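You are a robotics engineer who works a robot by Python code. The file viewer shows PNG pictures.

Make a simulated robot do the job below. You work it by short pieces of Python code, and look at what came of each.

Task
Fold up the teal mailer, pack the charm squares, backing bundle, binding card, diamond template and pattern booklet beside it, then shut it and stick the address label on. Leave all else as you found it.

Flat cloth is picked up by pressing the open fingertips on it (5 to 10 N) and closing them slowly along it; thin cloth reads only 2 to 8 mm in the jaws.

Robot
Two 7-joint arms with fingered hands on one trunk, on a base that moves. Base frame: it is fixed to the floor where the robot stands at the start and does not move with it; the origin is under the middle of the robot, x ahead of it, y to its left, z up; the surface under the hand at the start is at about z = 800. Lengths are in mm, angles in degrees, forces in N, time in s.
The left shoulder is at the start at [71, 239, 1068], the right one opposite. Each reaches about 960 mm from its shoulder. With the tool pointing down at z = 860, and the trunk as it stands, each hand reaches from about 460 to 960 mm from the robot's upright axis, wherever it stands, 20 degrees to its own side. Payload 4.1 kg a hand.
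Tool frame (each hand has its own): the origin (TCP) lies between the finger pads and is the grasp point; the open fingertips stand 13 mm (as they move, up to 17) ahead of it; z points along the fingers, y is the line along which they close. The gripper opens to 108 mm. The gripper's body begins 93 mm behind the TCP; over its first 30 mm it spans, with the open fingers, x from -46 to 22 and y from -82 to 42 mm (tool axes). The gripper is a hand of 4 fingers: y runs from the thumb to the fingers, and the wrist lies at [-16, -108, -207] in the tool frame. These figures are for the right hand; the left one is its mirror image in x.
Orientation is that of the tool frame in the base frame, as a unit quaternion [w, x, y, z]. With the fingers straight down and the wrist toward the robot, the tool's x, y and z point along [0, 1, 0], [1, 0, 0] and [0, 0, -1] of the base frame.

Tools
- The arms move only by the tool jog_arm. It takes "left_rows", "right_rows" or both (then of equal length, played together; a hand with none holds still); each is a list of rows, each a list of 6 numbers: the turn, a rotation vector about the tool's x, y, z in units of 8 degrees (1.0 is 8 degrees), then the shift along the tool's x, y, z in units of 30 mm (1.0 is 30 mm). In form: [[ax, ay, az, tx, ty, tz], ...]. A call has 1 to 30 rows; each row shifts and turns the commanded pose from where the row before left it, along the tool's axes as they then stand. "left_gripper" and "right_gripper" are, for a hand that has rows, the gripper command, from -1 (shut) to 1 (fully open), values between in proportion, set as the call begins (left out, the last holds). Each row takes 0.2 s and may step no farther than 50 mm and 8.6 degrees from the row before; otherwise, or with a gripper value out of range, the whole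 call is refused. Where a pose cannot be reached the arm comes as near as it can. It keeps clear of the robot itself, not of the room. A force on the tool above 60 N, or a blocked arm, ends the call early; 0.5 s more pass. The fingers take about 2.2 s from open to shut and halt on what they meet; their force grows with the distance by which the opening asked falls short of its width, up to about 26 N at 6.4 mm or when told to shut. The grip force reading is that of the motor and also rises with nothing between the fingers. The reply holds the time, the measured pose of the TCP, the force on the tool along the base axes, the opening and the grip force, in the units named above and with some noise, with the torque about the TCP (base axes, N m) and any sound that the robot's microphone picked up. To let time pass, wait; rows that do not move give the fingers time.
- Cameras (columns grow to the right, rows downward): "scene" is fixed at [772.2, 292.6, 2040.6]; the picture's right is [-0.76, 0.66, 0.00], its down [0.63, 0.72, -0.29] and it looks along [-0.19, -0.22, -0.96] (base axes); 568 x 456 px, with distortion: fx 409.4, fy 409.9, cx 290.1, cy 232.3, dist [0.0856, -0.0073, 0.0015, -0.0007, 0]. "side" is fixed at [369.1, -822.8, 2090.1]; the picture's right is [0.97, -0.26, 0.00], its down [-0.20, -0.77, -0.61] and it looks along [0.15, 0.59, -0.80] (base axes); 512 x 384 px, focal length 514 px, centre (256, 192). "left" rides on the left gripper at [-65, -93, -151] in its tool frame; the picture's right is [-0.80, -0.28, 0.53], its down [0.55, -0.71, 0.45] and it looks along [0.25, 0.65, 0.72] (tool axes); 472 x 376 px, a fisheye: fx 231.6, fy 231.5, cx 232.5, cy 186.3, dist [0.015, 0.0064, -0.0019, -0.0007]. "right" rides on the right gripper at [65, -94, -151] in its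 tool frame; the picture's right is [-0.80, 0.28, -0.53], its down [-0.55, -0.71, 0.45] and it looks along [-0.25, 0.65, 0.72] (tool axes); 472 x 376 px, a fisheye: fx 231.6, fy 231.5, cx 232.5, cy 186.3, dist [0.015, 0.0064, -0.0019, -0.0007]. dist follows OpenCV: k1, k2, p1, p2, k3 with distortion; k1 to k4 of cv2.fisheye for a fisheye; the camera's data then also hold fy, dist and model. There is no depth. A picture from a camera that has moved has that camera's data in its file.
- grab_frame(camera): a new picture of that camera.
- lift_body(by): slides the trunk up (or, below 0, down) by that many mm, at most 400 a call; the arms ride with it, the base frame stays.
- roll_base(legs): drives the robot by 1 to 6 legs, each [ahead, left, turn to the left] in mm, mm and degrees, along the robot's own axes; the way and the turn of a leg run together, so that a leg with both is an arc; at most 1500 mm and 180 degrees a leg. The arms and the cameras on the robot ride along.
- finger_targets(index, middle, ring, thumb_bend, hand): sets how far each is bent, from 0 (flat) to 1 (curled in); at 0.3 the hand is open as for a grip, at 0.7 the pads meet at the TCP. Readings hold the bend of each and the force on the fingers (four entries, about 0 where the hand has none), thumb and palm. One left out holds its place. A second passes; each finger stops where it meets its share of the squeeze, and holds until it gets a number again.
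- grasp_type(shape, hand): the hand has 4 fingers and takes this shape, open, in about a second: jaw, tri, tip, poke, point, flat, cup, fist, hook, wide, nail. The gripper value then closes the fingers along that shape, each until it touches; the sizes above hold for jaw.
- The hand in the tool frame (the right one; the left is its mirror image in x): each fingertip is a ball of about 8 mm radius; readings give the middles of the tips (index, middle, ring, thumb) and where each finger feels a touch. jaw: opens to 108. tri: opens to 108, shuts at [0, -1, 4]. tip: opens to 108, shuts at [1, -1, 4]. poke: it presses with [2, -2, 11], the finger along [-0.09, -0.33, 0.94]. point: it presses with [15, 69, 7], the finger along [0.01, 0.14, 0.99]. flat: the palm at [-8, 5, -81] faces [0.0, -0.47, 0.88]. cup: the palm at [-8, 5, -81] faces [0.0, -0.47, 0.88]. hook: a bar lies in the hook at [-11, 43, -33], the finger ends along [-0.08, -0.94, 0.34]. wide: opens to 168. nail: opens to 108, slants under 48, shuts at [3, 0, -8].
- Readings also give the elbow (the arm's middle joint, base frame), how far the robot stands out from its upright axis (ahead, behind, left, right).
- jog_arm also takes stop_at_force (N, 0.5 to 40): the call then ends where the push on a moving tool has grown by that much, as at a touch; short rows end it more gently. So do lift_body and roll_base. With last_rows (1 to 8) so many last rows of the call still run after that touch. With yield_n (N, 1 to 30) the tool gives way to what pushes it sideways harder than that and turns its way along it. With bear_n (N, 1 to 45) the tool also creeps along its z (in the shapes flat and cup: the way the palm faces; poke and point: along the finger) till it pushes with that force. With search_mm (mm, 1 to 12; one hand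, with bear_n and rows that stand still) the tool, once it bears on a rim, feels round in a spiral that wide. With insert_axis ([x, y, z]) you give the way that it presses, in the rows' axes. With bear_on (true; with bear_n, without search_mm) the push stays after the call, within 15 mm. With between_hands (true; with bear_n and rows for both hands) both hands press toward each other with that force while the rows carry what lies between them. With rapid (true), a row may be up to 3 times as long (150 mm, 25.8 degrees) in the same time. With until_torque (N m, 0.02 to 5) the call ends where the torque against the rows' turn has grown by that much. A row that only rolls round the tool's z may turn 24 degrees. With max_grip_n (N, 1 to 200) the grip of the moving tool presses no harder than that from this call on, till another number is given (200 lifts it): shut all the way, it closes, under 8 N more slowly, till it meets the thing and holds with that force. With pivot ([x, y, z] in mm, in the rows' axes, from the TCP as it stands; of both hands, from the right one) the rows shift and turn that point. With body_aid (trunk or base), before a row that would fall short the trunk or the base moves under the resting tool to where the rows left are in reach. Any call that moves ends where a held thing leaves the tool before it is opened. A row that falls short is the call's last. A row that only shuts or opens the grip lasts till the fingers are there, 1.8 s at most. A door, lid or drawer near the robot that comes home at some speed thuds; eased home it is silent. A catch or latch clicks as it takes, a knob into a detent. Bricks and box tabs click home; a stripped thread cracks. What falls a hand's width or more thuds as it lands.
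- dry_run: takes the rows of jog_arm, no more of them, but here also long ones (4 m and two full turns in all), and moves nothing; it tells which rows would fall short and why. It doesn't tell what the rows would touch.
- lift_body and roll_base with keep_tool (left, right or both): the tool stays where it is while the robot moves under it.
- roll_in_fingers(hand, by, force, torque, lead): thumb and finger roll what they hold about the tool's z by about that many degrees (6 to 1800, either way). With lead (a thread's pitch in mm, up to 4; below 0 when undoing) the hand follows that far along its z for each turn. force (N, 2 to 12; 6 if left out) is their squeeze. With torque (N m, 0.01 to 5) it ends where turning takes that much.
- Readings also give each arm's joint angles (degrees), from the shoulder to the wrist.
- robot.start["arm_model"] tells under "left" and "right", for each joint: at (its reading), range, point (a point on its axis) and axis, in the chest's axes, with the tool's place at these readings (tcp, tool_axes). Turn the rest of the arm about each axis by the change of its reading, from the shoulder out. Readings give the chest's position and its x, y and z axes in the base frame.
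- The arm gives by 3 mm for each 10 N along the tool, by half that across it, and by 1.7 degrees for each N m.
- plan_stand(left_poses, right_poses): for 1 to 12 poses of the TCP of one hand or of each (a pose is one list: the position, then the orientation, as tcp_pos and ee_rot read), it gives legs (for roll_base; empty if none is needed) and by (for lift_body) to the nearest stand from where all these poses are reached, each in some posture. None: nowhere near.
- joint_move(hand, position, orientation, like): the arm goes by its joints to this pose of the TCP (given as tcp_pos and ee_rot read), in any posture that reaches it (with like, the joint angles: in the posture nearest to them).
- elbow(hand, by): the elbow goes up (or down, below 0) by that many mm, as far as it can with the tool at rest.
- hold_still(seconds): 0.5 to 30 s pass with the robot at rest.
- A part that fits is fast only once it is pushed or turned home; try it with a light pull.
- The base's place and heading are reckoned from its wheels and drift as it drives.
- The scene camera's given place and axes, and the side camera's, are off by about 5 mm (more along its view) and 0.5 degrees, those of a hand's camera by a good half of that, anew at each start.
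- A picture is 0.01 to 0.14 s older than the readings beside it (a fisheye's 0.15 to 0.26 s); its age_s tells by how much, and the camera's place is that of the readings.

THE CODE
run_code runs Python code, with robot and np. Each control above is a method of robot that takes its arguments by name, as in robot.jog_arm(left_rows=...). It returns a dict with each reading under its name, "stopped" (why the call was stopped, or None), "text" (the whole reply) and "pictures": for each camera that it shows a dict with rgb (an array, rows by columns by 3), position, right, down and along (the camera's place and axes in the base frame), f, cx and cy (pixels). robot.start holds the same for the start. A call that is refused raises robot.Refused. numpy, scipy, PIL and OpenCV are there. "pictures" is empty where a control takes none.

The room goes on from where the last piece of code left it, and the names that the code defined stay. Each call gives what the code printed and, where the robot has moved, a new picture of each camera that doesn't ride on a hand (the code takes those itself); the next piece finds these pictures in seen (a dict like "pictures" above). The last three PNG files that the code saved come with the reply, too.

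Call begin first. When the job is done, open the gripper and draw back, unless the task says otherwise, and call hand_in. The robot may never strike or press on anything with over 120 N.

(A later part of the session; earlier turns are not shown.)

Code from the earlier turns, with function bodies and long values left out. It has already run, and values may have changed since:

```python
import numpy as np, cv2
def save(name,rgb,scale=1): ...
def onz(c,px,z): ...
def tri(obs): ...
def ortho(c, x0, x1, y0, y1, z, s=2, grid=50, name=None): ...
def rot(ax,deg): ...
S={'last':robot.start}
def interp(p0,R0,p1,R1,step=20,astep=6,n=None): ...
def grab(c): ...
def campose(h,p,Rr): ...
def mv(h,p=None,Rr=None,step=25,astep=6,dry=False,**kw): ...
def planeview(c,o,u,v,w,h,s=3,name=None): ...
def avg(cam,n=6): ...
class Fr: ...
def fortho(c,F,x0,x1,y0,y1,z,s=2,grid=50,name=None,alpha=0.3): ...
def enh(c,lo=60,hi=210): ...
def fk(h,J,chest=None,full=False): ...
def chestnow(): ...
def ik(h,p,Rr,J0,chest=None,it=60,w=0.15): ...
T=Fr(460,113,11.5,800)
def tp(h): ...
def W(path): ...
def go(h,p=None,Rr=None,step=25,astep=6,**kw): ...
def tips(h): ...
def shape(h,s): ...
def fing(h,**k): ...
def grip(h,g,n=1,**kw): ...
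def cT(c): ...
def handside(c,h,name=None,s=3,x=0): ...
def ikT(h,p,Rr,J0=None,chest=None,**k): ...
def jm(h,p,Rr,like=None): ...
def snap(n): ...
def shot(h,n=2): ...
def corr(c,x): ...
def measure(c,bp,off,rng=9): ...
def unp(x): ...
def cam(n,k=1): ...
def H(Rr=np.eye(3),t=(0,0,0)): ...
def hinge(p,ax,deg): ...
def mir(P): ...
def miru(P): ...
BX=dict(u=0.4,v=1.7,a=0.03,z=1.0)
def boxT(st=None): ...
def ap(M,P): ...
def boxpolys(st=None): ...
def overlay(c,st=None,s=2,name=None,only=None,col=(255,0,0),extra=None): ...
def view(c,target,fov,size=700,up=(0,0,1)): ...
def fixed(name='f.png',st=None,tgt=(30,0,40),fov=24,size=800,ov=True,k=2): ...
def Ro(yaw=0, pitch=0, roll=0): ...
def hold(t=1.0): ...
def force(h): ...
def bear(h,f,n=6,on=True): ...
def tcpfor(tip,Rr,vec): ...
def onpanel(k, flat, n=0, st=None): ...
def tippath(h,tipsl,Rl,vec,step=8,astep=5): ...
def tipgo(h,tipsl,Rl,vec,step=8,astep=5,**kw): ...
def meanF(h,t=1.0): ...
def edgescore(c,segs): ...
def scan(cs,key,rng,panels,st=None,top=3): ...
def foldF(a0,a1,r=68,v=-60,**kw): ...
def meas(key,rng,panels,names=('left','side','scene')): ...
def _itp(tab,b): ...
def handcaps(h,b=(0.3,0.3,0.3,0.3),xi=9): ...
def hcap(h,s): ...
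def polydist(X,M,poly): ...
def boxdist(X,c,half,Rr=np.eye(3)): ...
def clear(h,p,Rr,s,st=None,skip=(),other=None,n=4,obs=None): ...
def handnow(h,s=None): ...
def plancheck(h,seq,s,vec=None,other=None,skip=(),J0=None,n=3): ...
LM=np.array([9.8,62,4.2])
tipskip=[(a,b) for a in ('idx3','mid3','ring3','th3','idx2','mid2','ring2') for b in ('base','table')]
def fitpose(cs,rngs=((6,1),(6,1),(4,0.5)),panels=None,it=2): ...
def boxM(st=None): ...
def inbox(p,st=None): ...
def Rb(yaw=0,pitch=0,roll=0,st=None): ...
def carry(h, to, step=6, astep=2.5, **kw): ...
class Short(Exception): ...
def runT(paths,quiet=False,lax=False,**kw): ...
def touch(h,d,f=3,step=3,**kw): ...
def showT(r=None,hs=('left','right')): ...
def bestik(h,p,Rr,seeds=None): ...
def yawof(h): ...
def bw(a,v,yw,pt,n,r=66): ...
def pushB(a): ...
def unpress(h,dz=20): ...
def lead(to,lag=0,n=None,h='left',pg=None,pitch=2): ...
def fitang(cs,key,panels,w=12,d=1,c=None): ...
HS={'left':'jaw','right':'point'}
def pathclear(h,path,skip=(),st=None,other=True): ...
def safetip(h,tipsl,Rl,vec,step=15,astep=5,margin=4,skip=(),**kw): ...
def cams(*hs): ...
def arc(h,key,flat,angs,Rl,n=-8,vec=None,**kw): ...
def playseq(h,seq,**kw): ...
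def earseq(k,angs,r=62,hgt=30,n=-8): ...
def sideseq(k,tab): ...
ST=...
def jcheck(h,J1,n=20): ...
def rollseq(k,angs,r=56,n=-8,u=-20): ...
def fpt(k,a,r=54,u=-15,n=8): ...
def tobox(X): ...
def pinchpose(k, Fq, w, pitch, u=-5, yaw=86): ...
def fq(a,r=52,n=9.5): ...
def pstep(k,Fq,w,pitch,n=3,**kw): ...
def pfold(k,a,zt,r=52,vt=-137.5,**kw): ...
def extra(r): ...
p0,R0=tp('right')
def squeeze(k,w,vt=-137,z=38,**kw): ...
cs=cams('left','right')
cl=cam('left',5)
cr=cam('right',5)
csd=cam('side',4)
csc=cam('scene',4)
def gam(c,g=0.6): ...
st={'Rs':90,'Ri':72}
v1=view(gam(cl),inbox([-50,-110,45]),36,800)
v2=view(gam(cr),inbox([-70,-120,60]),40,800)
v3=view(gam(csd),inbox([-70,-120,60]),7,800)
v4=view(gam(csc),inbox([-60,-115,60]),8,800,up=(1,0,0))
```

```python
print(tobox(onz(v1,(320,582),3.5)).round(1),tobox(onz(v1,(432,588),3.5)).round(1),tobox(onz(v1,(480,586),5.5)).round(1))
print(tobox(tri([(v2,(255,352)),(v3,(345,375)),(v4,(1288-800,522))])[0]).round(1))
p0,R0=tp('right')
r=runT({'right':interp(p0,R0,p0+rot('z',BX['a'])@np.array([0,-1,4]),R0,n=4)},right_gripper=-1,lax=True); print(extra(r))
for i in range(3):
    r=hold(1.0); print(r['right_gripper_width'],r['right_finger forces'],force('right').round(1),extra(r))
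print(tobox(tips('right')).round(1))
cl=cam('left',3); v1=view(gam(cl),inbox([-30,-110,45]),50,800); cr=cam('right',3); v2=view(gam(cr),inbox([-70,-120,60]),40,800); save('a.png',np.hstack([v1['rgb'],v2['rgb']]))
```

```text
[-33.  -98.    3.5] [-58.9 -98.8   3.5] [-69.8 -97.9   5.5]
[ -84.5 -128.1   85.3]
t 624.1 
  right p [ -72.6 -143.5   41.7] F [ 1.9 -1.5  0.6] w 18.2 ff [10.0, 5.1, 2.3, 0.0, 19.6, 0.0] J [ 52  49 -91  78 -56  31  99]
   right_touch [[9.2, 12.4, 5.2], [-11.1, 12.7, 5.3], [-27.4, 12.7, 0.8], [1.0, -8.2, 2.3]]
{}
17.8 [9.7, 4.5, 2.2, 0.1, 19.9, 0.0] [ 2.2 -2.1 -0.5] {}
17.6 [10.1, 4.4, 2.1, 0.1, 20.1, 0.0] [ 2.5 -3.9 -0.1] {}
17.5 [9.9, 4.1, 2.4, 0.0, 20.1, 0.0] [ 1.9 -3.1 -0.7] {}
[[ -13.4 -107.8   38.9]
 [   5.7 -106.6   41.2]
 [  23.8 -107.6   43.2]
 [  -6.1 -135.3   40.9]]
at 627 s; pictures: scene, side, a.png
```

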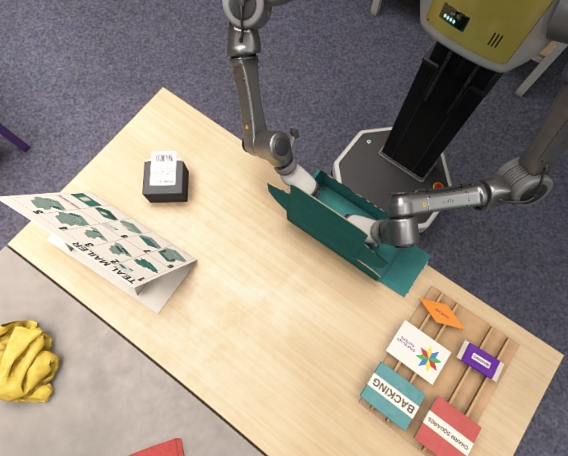

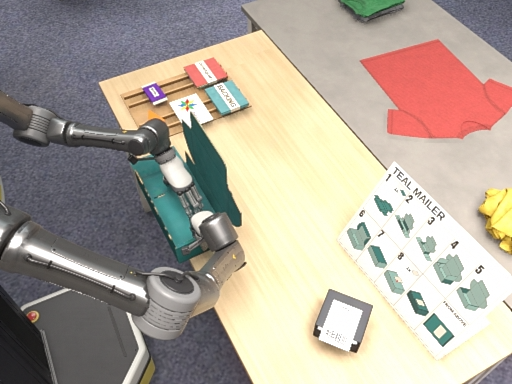

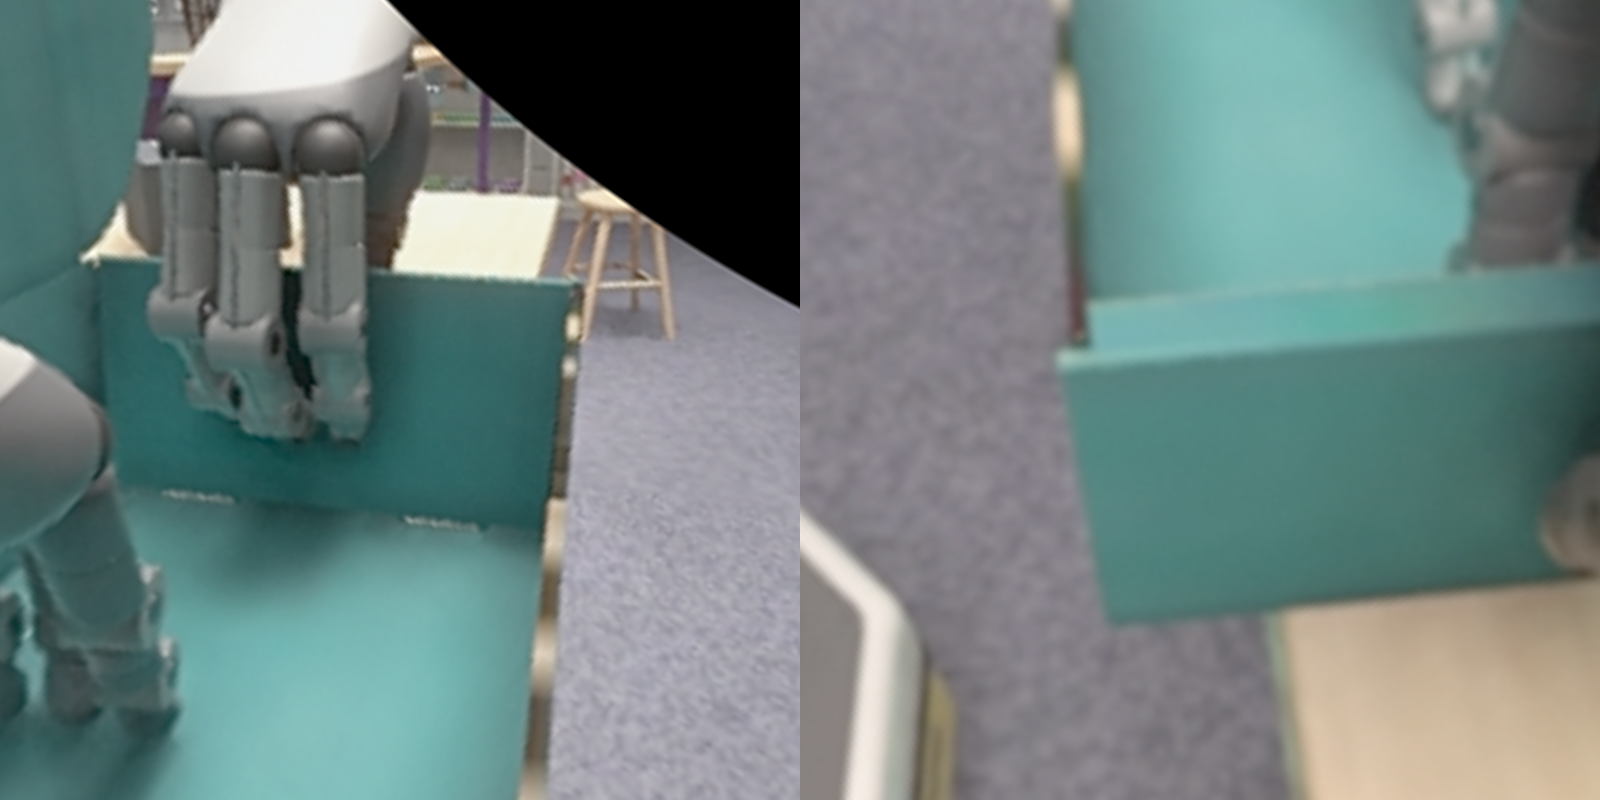

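```python
def edgev(k='R'):
    h='left' if k=='R' else 'right'; sg=-1 if k=='R' else 1; c=cam(h,3)
    return c
cl=cam('left',3); B_=Fr(*T.w([BX['u'],BX['v'],0])[:2],11.5+BX['a'],800)
def boxcam(c):
    F_=Fr(BX['u'],BX['v'],BX['a'],0); c2=dict(c); c2['position']=F_.l(c['position'])
    for k in ('right','down','along'): c2[k]=c[k]@F_.R
    return c2
o1=ortho(boxcam(gam(cl)),-90,90,-150,-50,3.5,s=5,grid=10)
squeeze('R',27,z=41)
squeeze('R',30,z=30); squeeze('R',33,z=19)
print(clear('right',*tp('right'),tuple(S['last']['right_bend']),{'Rs':90,'Ri':72},n=6))
squeeze('R',24,z=19); squeeze('R',16,z=20)
cl=cam('left',3); o2=ortho(boxcam(gam(cl)),-90,90,-150,-50,3.5,s=5,grid=10)
save('b.png',np.hstack([o1,o2]))
v1=view(gam(cl),inbox([-30,-110,45]),50,800); cr=cam('right',3); v2=view(gam(cr),inbox([-70,-120,60]),40,800); save('a.png',np.hstack([v1['rgb'],v2['rgb']]))
```

```text
w 28.9 F [ 0.2 -3.9 -2.7] ff [0.1, 0.0, 0.1, 0.0, 3.7, 0.0] mid [  4.3 -96.   42.7] th [  -7.1 -138.5   43.3] J [ 53  48 -92  79 -57  30 100] [] None
    29.6 [0.0, 0.1, 0.1, 0.0, 6.9, 0.0] [ 0.8 -7.  -2.1] {} {}
w 28.5 F [ 0.6 -6.4  2.2] ff [0.0, 0.0, 0.0, 0.0, 5.1, 0.1] mid [  5.7 -92.2  31.5] th [  -6.7 -136.6   32.5] J [ 52  47 -92  77 -57  30 100] [] None
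    28.0 [0.0, 0.1, 0.0, 0.1, 4.9, 0.1] [ 0.7 -5.7  3.2] {} {}
w 32.7 F [ 0.4 -4.2  2.4] ff [0.0, 0.1, 0.1, 0.0, 4.3, 0.1] mid [  4.4 -88.4  20.1] th [  -6.9 -136.8   21.6] J [ 51  46 -92  75 -56  30  98] [] None
    32.7 [0.1, 0.0, 0.0, 0.1, 4.2, 0.0] [ 0.6 -4.1  2.7] {} {}
[(-3, 'th3', 'R'), (-1, 'th1', 'Rs'), (-1, 'th3', 'FR'), (2, 'ring3', 'Ri'), (8, 'idx3', 'base'), (8, 'th3', 'BR')]
w 23.5 F [ 0.2 -3.8  1.8] ff [1.1, 0.0, 0.8, 0.1, 5.3, 0.0] mid [  5.2 -99.6  18.9] th [  -5.8 -137.3   18.8] J [ 50  46 -91  75 -56  31  97] [] None
    23.9 [0.0, 0.0, 0.6, 0.0, 2.5, 0.0] [ 0.8 -2.   1.1] {} {}
w 14.3 F [-0.2 -2.1 -2.4] ff [0.2, 0.1, 0.1, 0.1, 2.3, 0.0] mid [   3.1 -109.8   19.4] th [  -8.2 -134.7   20.4] J [ 50  47 -90  75 -55  31  96] [('heard', 'click, click, click, click')] None
    13.6 [0.1, 0.1, 0.0, 0.1, 0.0, 0.0] [-0.5  0.3  0.7] {'heard': 'click, click, click, click'} {}
at 637 s; pictures: scene, side, b.png, a.png
```

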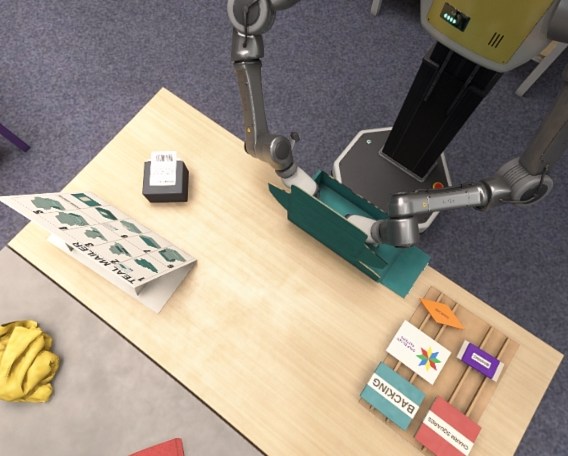

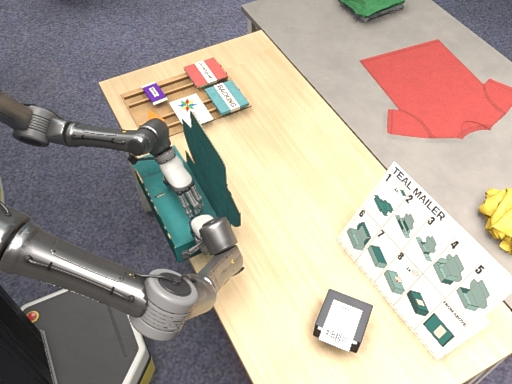

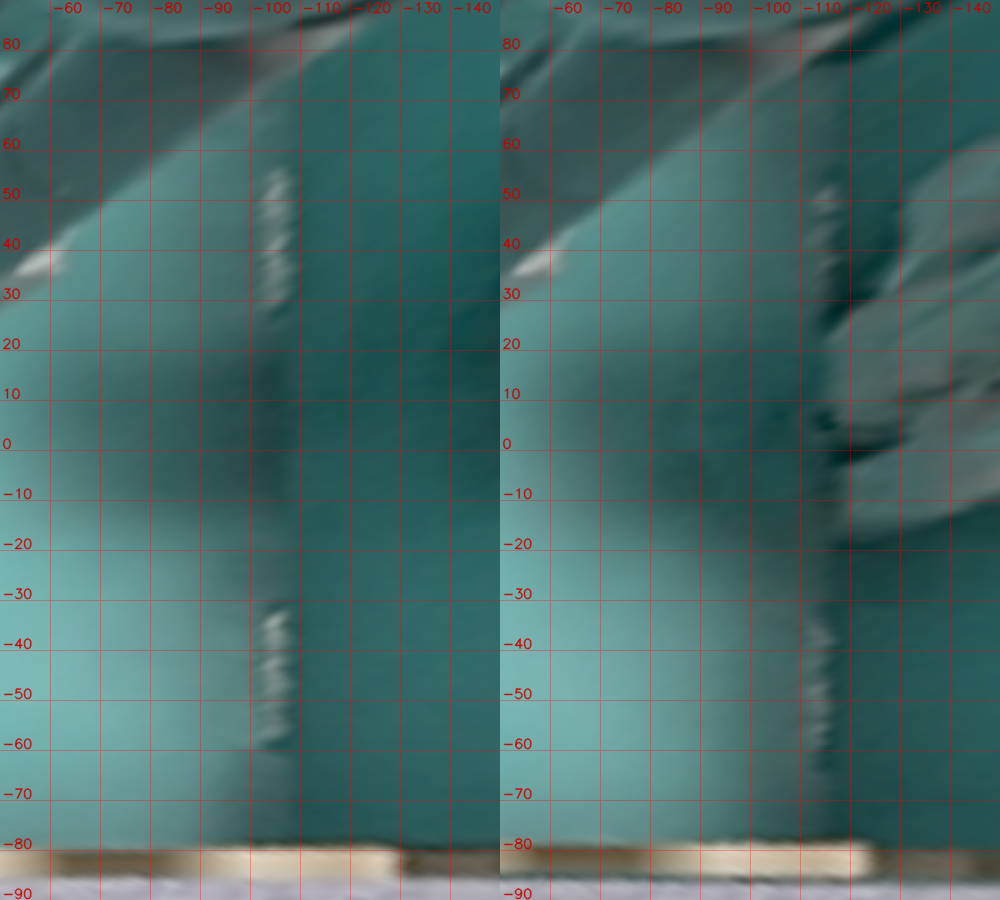

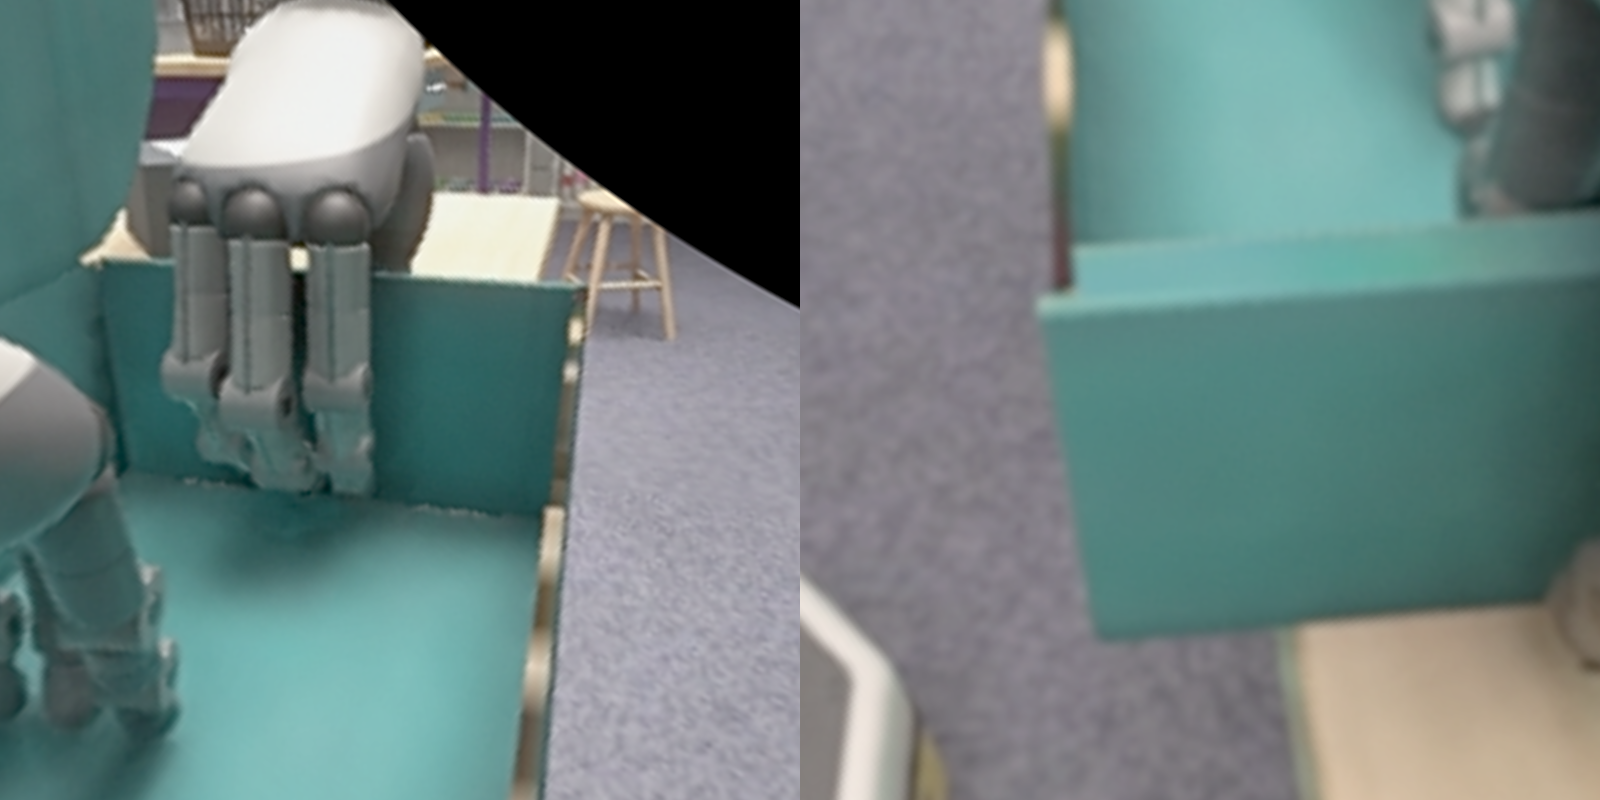

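```python
cs=cams('left','right'); fitpose(cs,((5,0.5),(7,0.5),(3,0.5)),panels=['base','L','Li','F','FL','B','BL','lid','DL','DR','tuck'],it=2)
p0,R0=tp('right'); print(tobox(p0))
r=runT({'right':interp(p0,R0,p0+rot('z',BX['a'])@np.array([0,-2,0]),R0,n=3)},right_gripper=-1,lax=True); print(extra(r))
r=hold(1.5); print(r['right_gripper_width'],r['right_finger forces'],force('right').round(1),extra(r)); print(tobox(tips('right')).round(1))
cl=cam('left',3); o1=ortho(boxcam(gam(cl)),-90,90,-150,-50,3.5,s=5,grid=10)
r=grip('right',-0.2,n=5); print(extra(r)); r=hold(1.0); print(r['right_gripper_width'],r['right_finger forces'],extra(r))
p0,R0=tp('right'); r=go('right',p0+[0,0,100],R0,step=10,stop_at_force=4,quiet=True); print(extra(r))
BX.update(R=90,Rs=90,Ri=90)
cl=cam('left',3); o2=ortho(boxcam(gam(cl)),-90,90,-150,-50,3.5,s=5,grid=10)
save('b.png',np.hstack([o1,o2]))
v1=view(gam(cl),inbox([-30,-110,45]),50,800); save('a.png',np.hstack([v1['rgb'],overlay(v1,None,1,only=['R','Rs','Ri','F','base'])])); overlay(cam('right',2),name='r.png');
```

```text
{'u': -70.2, 'v': -20.2, 'a': 1.3}
[  -7.14715332 -122.46990716   22.9       ]
t 638.6 
  right p [ -74.5 -144.1   23.7] F [-1.6  2.7  0.3] w 3.6 ff [17.7, 8.8, 5.5, 0.0, 25.6, 0.0] J [ 50  47 -90  75 -55  32  95]
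   right_touch [[1.8, 4.2, 4.5], [-9.0, 5.1, 3.6], [-28.3, 4.8, 0.2], [0.9, -6.2, 3.3]]
{}
1.2 [18.3, 6.5, 5.3, 0.1, 26.8, 0.0] [ 1.4  2.8 -0.4] {}
[[ -19.7 -115.5   18.3]
 [   3.3 -113.9   18.7]
 [  20.6 -115.4   22.6]
 [  -8.4 -135.3   19. ]]
{}
42.4 [0.0, 0.0, 0.1, 0.1, 0.1, 0.0] {}
{}
at 648 s; pictures: scene, side, b.png, a.png, r.png
```

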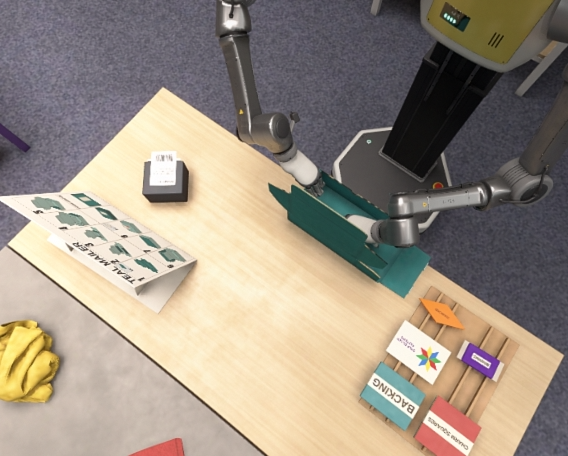

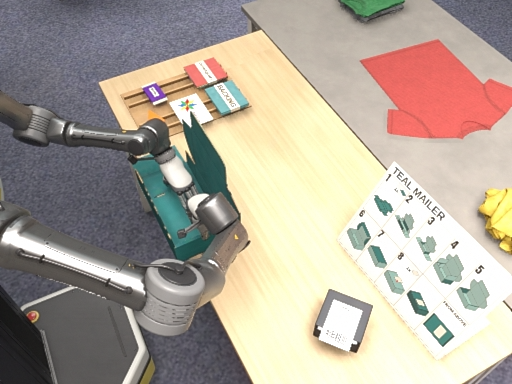

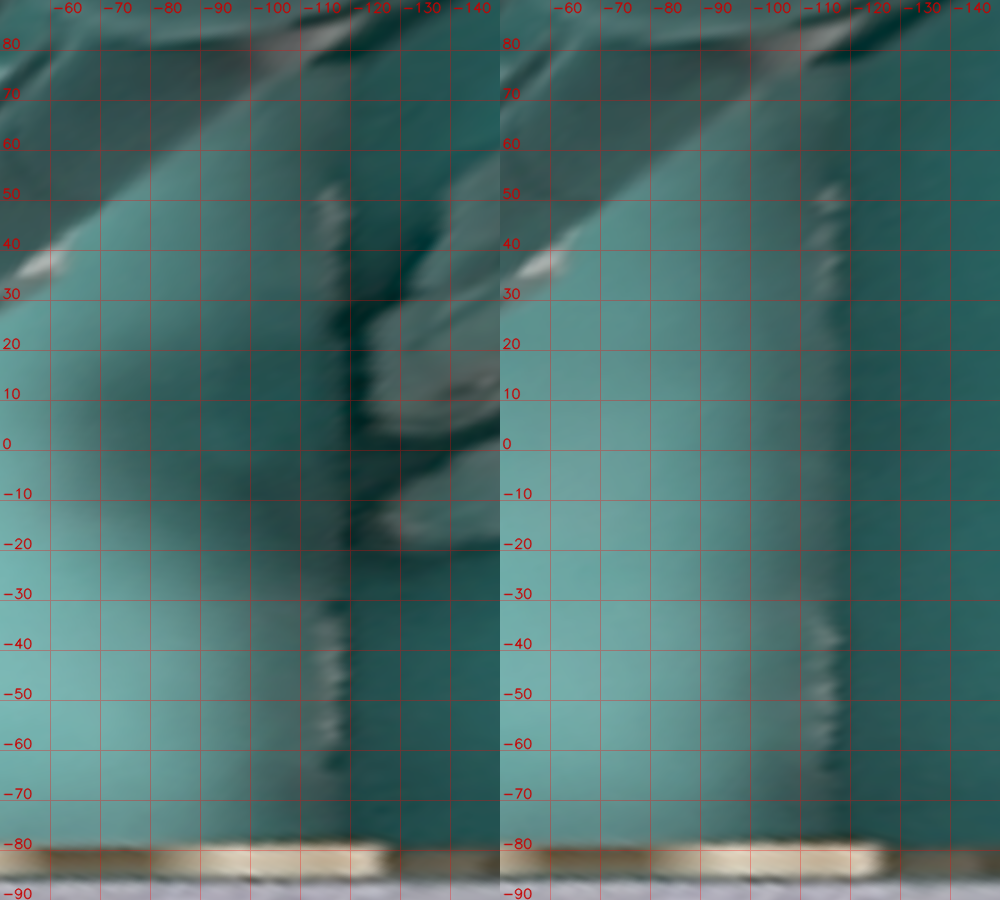

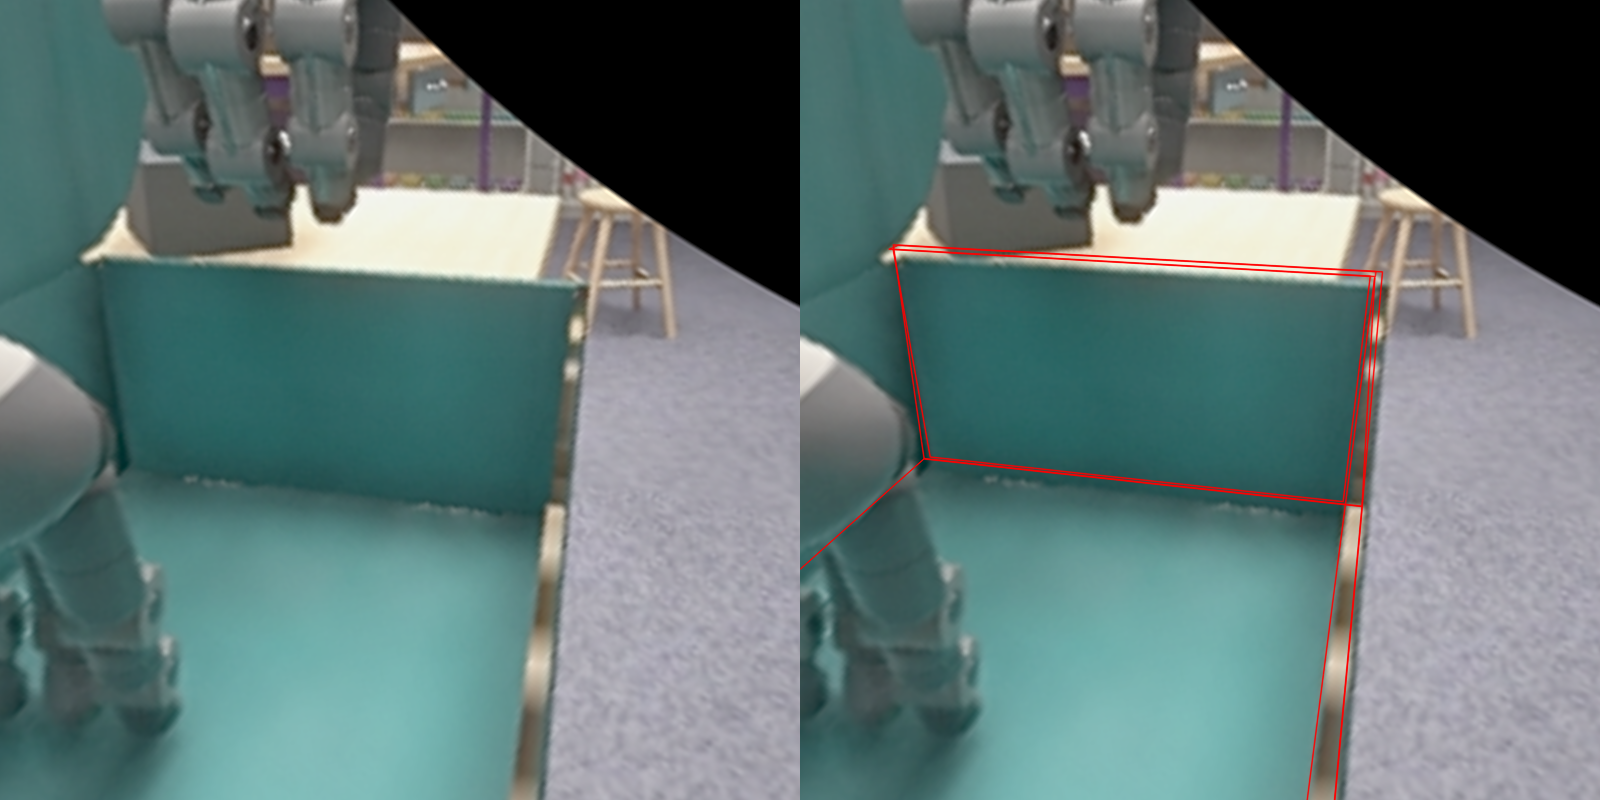

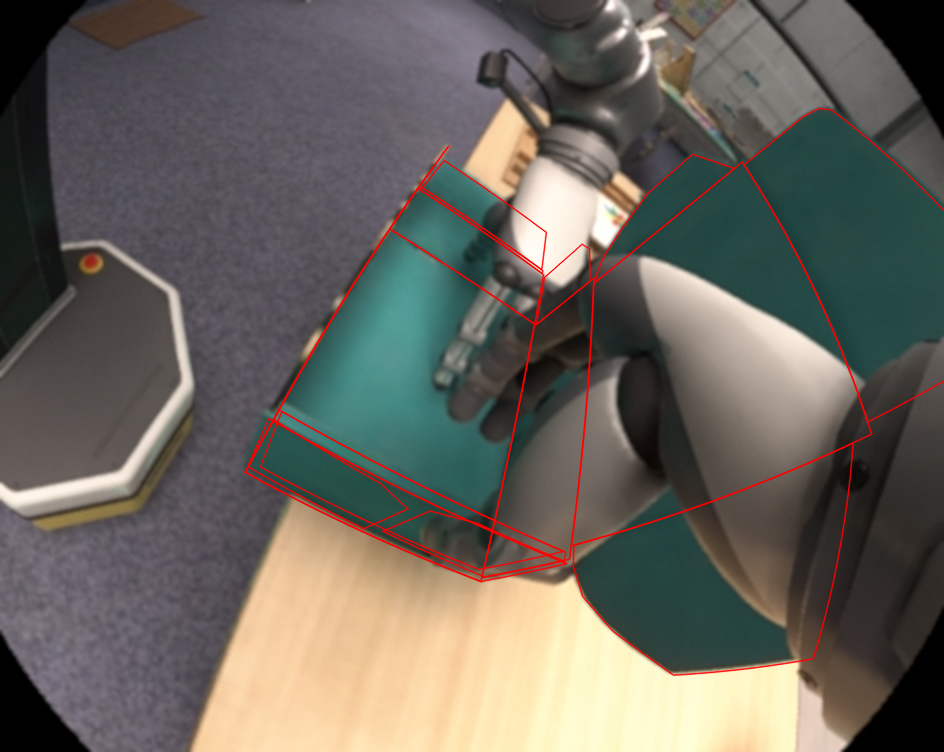

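```python
unpress('left',22)
safetip('left',[inbox([0,10,100]),inbox([-10,60,190]),inbox([-70,190,200])],Rb(-65,5),LM,step=20,skip=tipskip)
shape('left','point'); HS['left']='point'
shape('right','jaw'); fing('right',thumb_bend=1.0); hold(1.5); print(S['last']['right_fingertips'],S['last']['right_bend']); HS['right']='three'
cs=cams('left','right'); fitpose(cs,((5,0.5),(5,0.5),(3,0.5)),it=2); fitang(cs,'F',['F','FL'],6,.5); fitang(cs,'B',['B','BL','lid','DL','DR','tuck'],6,.5)
RMid=np.array([-10,62,4.2]); Rh=Rb(77,0); th=inbox([20,-8,10.5])
safetip('right',[inbox([5,-20,125]),inbox([12,-8,70]),th+[0,0,8]],Rh,RMid,skip=tipskip,step=12,quiet=False)
touch('right',[0,0,-14],2,step=2,quiet=True); bear('right',20,8)
hold(0.5); LI=np.array(S['last']['left_fingertips'][0]); print(LI)
overlay(cam('right'),name='r.png'); overlay(cam('left'),name='l.png');
```

```text
clear (18, 'th3', 'FL', 8, 35)
[[8.2, 60.0, 4.5], [-10.7, 61.9, 3.7], [-28.0, 62.4, -0.1], [11.9, 36.6, -30.3]] [0.31, 0.3, 0.3, 0.97]
{'u': -70.5, 'v': -20.7, 'a': 1.1}
F [(90.5, 569)]
B [(88.5, 2018), (94.0, 964), (83.0, -980)]
clear (18, 'th1', 'Ri', 16, 17)
t 662.6 
  right p [-73.9 -86.4  21.6] F [-0.5 -0.4  1. ] w 28.1 ff [0.1, 0.0, 0.0, 0.0, 0.0, 0.0] J [ 55  43 -97  78 -63  20 117]
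t 666.0 
  right p [-73.  -85.3  12.1] F [-2.  -3.1 18.4] w 28.1 ff [0.3, 18.3, 0.0, 0.0, 0.0, 0.1] J [ 52  42 -94  76 -61  20 112]
   right_still pressing with 20
   right_touch [[7.6, 59.8, 10.5], [-9.2, 62.3, 11.0], None, None]
[-14.2  63.6   2.5]
at 667 s; pictures: scene, side, r.png, l.png
```

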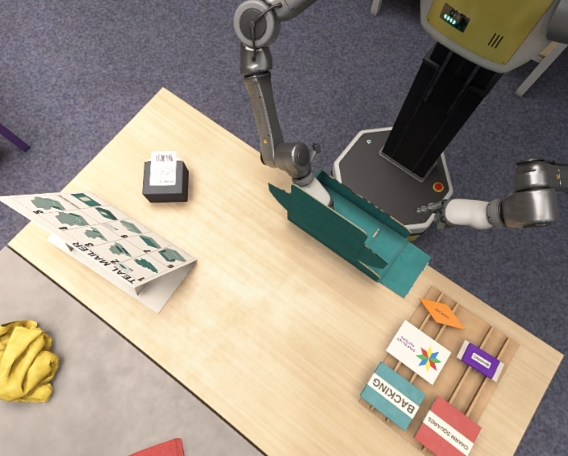

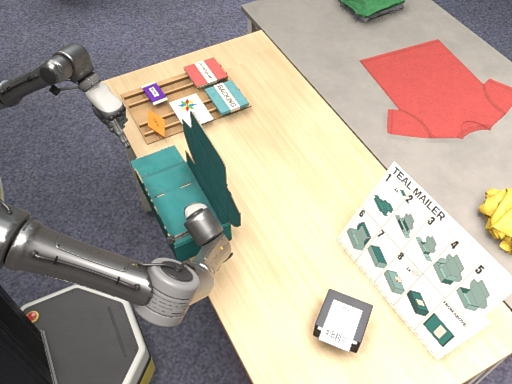

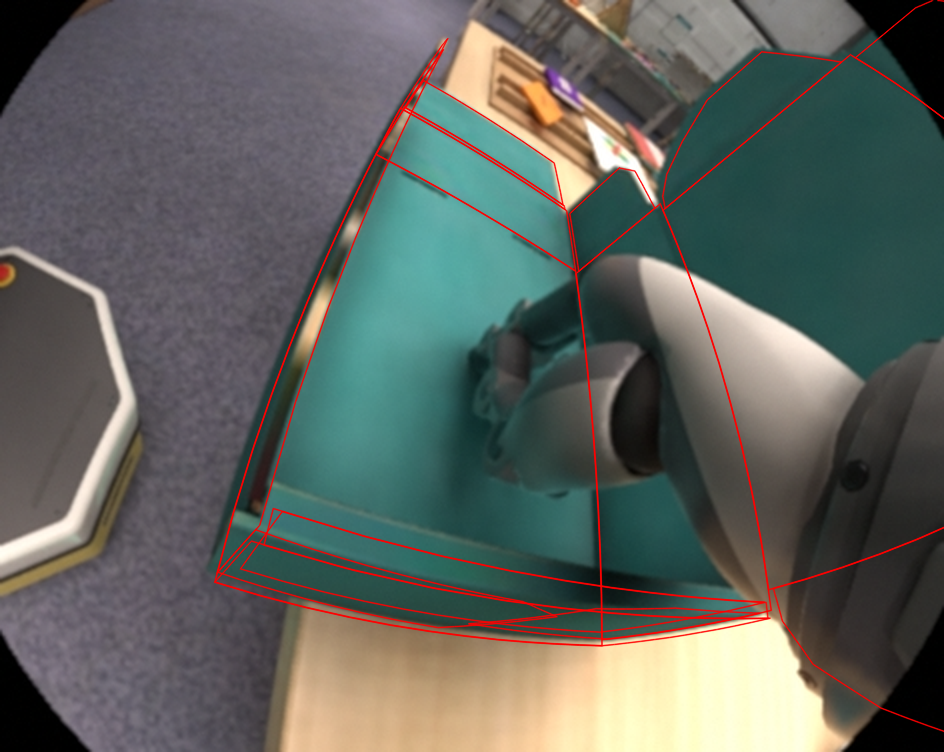

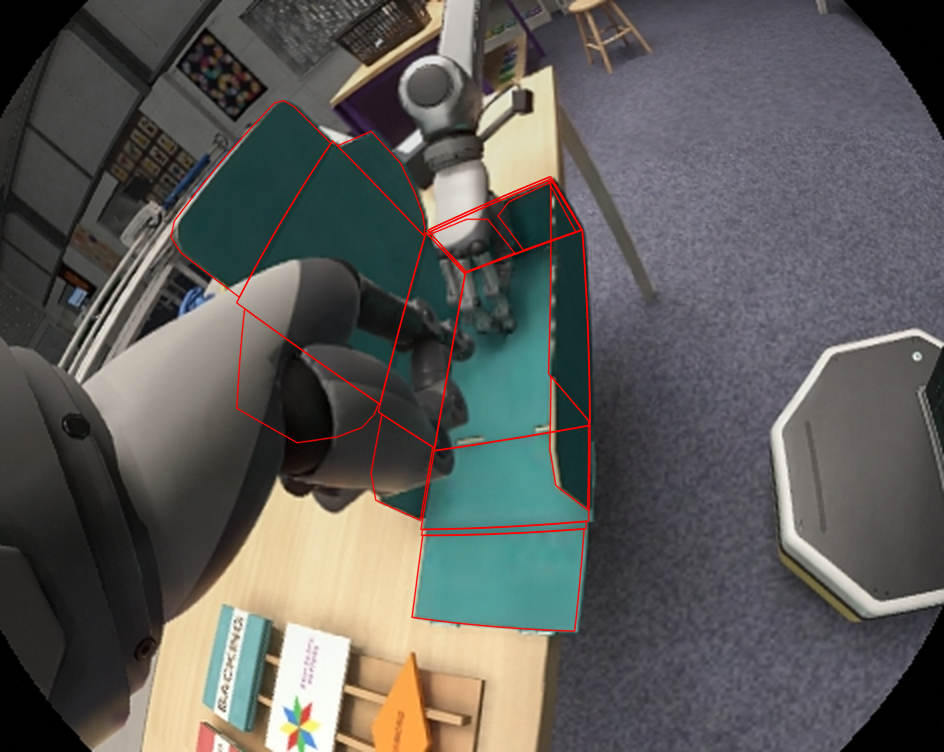

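```python
hold(1.5); print(S['last']['left_fingertips'],S['last']['left_bend']); LI=np.array(S['last']['left_fingertips'][0])
oth=handnow('right','three')
seq=earseq('FL',[-15,0,40,80,120,134]); plancheck('left',seq,'point',LI,other=oth,skip=[('idx3','FL'),('idx2','FL')])
seq=earseq('BL',[-13,0,40,80,120,132]); plancheck('left',seq,'point',LI,other=oth,skip=[('idx3','BL'),('idx2','BL')])
showT()
```

```text
[[-14.2, 63.6, 2.5], [11.0, -7.5, -59.6], [27.3, -11.5, -67.1], [-11.5, 34.5, -29.0]] [0.28, 0.99, 1.0, 0.98]
[-182  160   32] [(12, 'idx1', 'FL'), (31, 'idx3', 'L'), (42, 'idx3', 'Ls')] [-27  25 -22 117  38 -23 -29] 0.0 27
[-166  165   32] [(16, 'idx1', 'FL'), (26, 'idx3', 'L'), (35, 'idx3', 'Ls')] [-24  30 -27 115  31 -19 -18] 0.0 29
[-124  156   32] [(20, 'idx1', 'FL'), (23, 'th2', 'Li'), (23, 'th2', 'Ls')] [ -9  43 -38 110  38 -15 -12] 0.0 34
[-97 122  31] [(19, 'idx1', 'FL'), (23, 'th2', 'L'), (26, 'th2', 'Ls')] [ 32  58 -85 101  57   7 -10] 0.0 43
[-98  80  31] [(14, 'idx1', 'FL'), (25, 'idx3', 'base'), (25, 'th2', 'L')] [  48   51 -105   87   24   22   25] 0.0 42
[-106   66   32] [(11, 'idx1', 'FL'), (25, 'idx3', 'base'), (25, 'th2', 'L')] [ 44  49 -98  82   2  25  42] 0.0 49
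[ 34 170  31] [(-3, 'idx1', 'BL'), (27, 'idx3', 'table'), (31, 'idx3', 'L')] [ 34  31 -29  64  85 -70 -75] 0.0 45
[ 19 173  32] [(-2, 'idx1', 'BL'), (25, 'idx3', 'L'), (27, 'idx3', 'table')] [ 32  34 -32  69  87 -67 -73] 0.0 48
[-24 159  33] [(5, 'idx1', 'BL'), (25, 'idx3', 'L'), (29, 'idx3', 'table')] [ 27  38 -34  80  88 -63 -68] 0.0 52
[-48 123  34] [(12, 'idx1', 'BL'), (26, 'idx3', 'L'), (28, 'idx3', 'base')] [ 18  39 -35  92  82 -50 -57] 0.0 52
[-45  81  33] [(15, 'idx1', 'BL'), (25, 'palm', 'DL'), (26, 'idx3', 'base')] [ 16  38 -40  98  69 -40 -40] 0.0 46
[-39  69  33] [(14, 'idx1', 'BL'), (20, 'palm', 'DL'), (26, 'idx3', 'base')] [ 17  38 -43  98  65 -37 -34] 0.0 46
t 668.0 
  left p [-179.7  220.9  199. ] F [ 0.  -0.4 -0.3] w 0.0 ff [0.0, 0.0, 0.0, 0.1, 0.1, 0.0] J [ -2  36 -10 139  59 -83 -21]
  right p [-73.  -85.3  12.1] F [-3.3 -3.1 19.3] w 28.4 ff [0.3, 18.2, 0.1, 0.1, 0.1, 0.1] J [ 52  42 -94  76 -61  20 112]
   right_still pressing with 20
   right_touch [None, [-9.5, 62.9, 11.4], None, None]
at 668 s; pictures: scene, side
```

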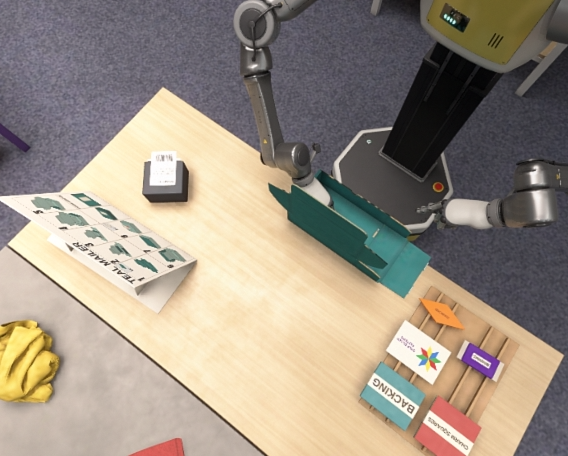

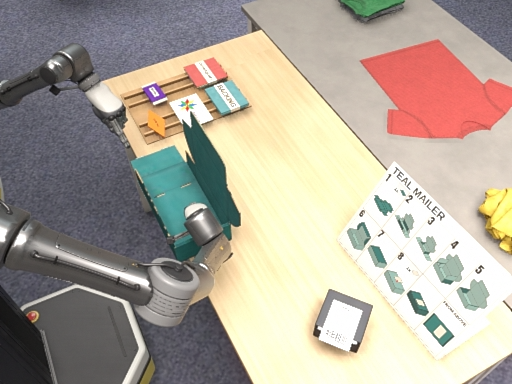

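```python
s0=earseq('FL',[-17])[0]
safetip('left',[s0[0]+[-15,15,80],s0[0]],s0[1],LI,step=15,quiet=False)
playseq('left',earseq('FL',list(np.arange(-10,126,10))+[129]),step=6,astep=4,stop_at_force=8,quiet=False)
cs=cams('right'); fitang(cs,'FL',['FL'],15,1,131); overlay(cs[2],name='a.png')
playseq('left',earseq('FL',np.arange(125,64,-10)),step=4,astep=4); hold(1)
cs=cams('right','left'); fitang(cs,'F',['F'],6,.5); fitang(cs,'FL',['FL'],20,1,90); overlay(cs[2],name='r.png');
```

```text
clear (14, 'idx3', 'FL', 18, 19)
t 672.0 
  left p [-225.8  200.7    7.7] F [-0.7  0.4  0.2] w 0.0 ff [0.0, 0.0, 0.1, 0.0, 0.0, 0.0] J [-30  14 -12 120  48 -35 -46]
t 679.7 
  left p [-94.4 135.1  11.8] F [1.  0.4 0.7] w 0.0 ff [0.9, 0.0, 0.0, 0.0, 0.0, 0.0] J [ 12  29 -25  93  83 -63 -69]
   left_touch [[-20.2, 73.2, 6.4], None, None, None]
FL [(131.0, 269)]
F [(90.5, 439)]
FL [(88.0, 296)]
at 685 s; pictures: scene, side, a.png, r.png
```

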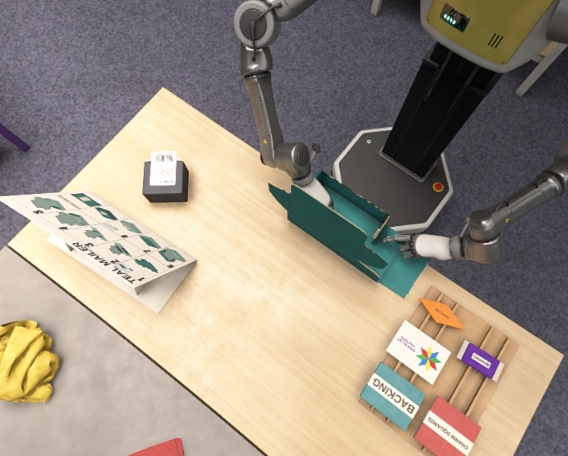

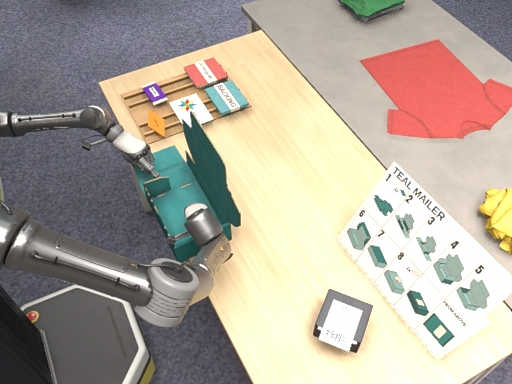

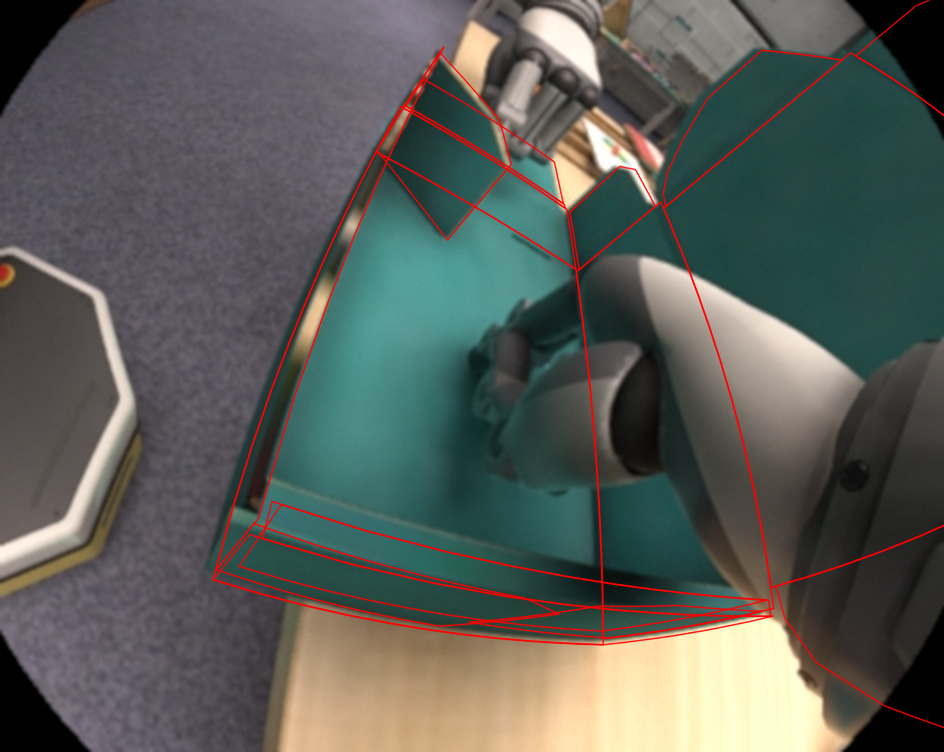

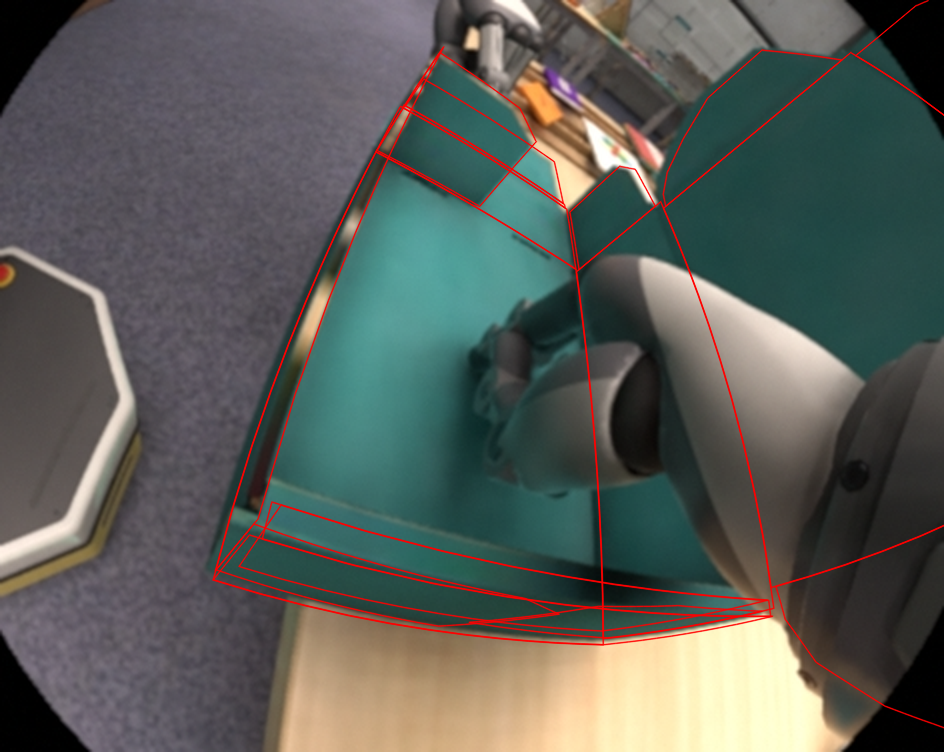

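```python
s0=earseq('BL',[-14])[0]
pre=[inbox([0,235,40]),inbox([100,240,35]),s0[0]]; Rs=[Rb(-75,15),s0[1],s0[1]]
safetip('left',pre,Rs,LI,step=15,margin=0,quiet=False)
playseq('left',earseq('BL',list(np.arange(-5,126,10))+[130]),step=6,astep=4,stop_at_force=8,quiet=False)
cs=cams('right'); fitang(cs,'BL',['BL'],15,1,131); overlay(cs[2],name='a.png')
playseq('left',earseq('BL',np.arange(125,64,-10)),step=4,astep=4); hold(1)
cs=cams('right','left'); fitang(cs,'B',['B','lid','DL','DR','tuck'],5,.5); fitang(cs,'BL',['BL'],20,1,90); overlay(cs[2],name='r.png');overlay(cs[3],name='l.png');
seq=sideseq('L',ST)
plancheck('left',seq,'point',LI,other=oth,skip=[('idx3','L')],J0=[0,40,-45,100,0,20,20])
tipgo('left',[s[0] for s in seq],[s[1] for s in seq],LI,step=40,astep=15,dry=True);
```

```text
clear (10, 'idx2', 'BL', 23, 26)
t 688.8 
  left p [ 43.9 234.3  27.5] F [-0.4  0.8 -0.1] w 103.8 ff [0.0, 0.0, 0.1, 0.0, 0.0, 0.0] J [ 33  30 -26  66  82 -71 -74]
t 696.2 
  left p [-57.7 133.4  19. ] F [-1.3  1.8 -0.3] w 103.8 ff [1.1, 0.0, 0.1, 0.0, 0.0, 0.0] J [  9  25 -25  98  60 -54 -45]
   left_touch [[-10.9, 74.2, 5.2], None, None, None]
BL [(135.0, 271)]
B [(88.5, 2583), (93.5, 728), (83.5, -352)]
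BL [(89.0, 271), (95.0, 250)]
[-209  173   42] [(61, 'idx3', 'Ls'), (64, 'idx3', 'Li'), (68, 'idx2', 'L')] [-26  32 -34  97   6  25   6] 0.0 40
[-204  173  -24] [(45, 'idx3', 'Ls'), (46, 'idx2', 'L'), (48, 'idx3', 'Li')] [-16  29 -43  73  16  46  -1] 0.0 50
[-142  174  -24] [(0, 'idx2', 'L'), (1, 'idx2', 'Ls'), (4, 'idx2', 'Li')] [ -8  29 -46  70  21  44  -1] 0.0 52
[-142  174   -6] [(-8, 'idx2', 'L'), (-4, 'idx2', 'Ls'), (1, 'idx2', 'Li')] [ -9  32 -46  76  24  41  -3] 0.0 55
[-142  174   12] [(-11, 'idx2', 'L'), (-9, 'idx2', 'Ls'), (-3, 'idx2', 'Li')] [ -8  36 -48  80  25  40  -2] 0.0 58
[-140  169   29] [(-9, 'idx2', 'L'), (-8, 'idx2', 'Ls'), (-7, 'idx2', 'Li')] [ -5  41 -53  83  23  38   3] 0.0 61
[-132  160   44] [(-5, 'idx2', 'L'), (-5, 'idx2', 'Ls'), (-4, 'idx2', 'Li')] [  3  48 -59  84  18  36  13] 0.0 60
[-119  147   57] [(-2, 'idx2', 'L'), (-2, 'idx2', 'Ls'), (0, 'idx2', 'Li')] [  9  50 -63  84  11  35  22] 0.0 60
[-103  132   66] [(1, 'idx2', 'L'), (1, 'idx3', 'Ls'), (3, 'idx2', 'Li')] [ 19  53 -69  83   0  32  36] 0.0 61
[-93 117  70] [(0, 'idx3', 'FL'), (2, 'idx3', 'Ls'), (3, 'idx2', 'L')] [ 23  53 -70  84  -9  28  47] 0.0 60
every row is in reach
left fingertips at the last pose, as now bent (base frame): [[345.0, 207.0, 874.0], [319.0, 303.0, 889.0], [330.0, 316.0, 893.0], [326.0, 247.0, 883.0]]
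at 702 s; pictures: scene, side, a.png, r.png, l.png
```

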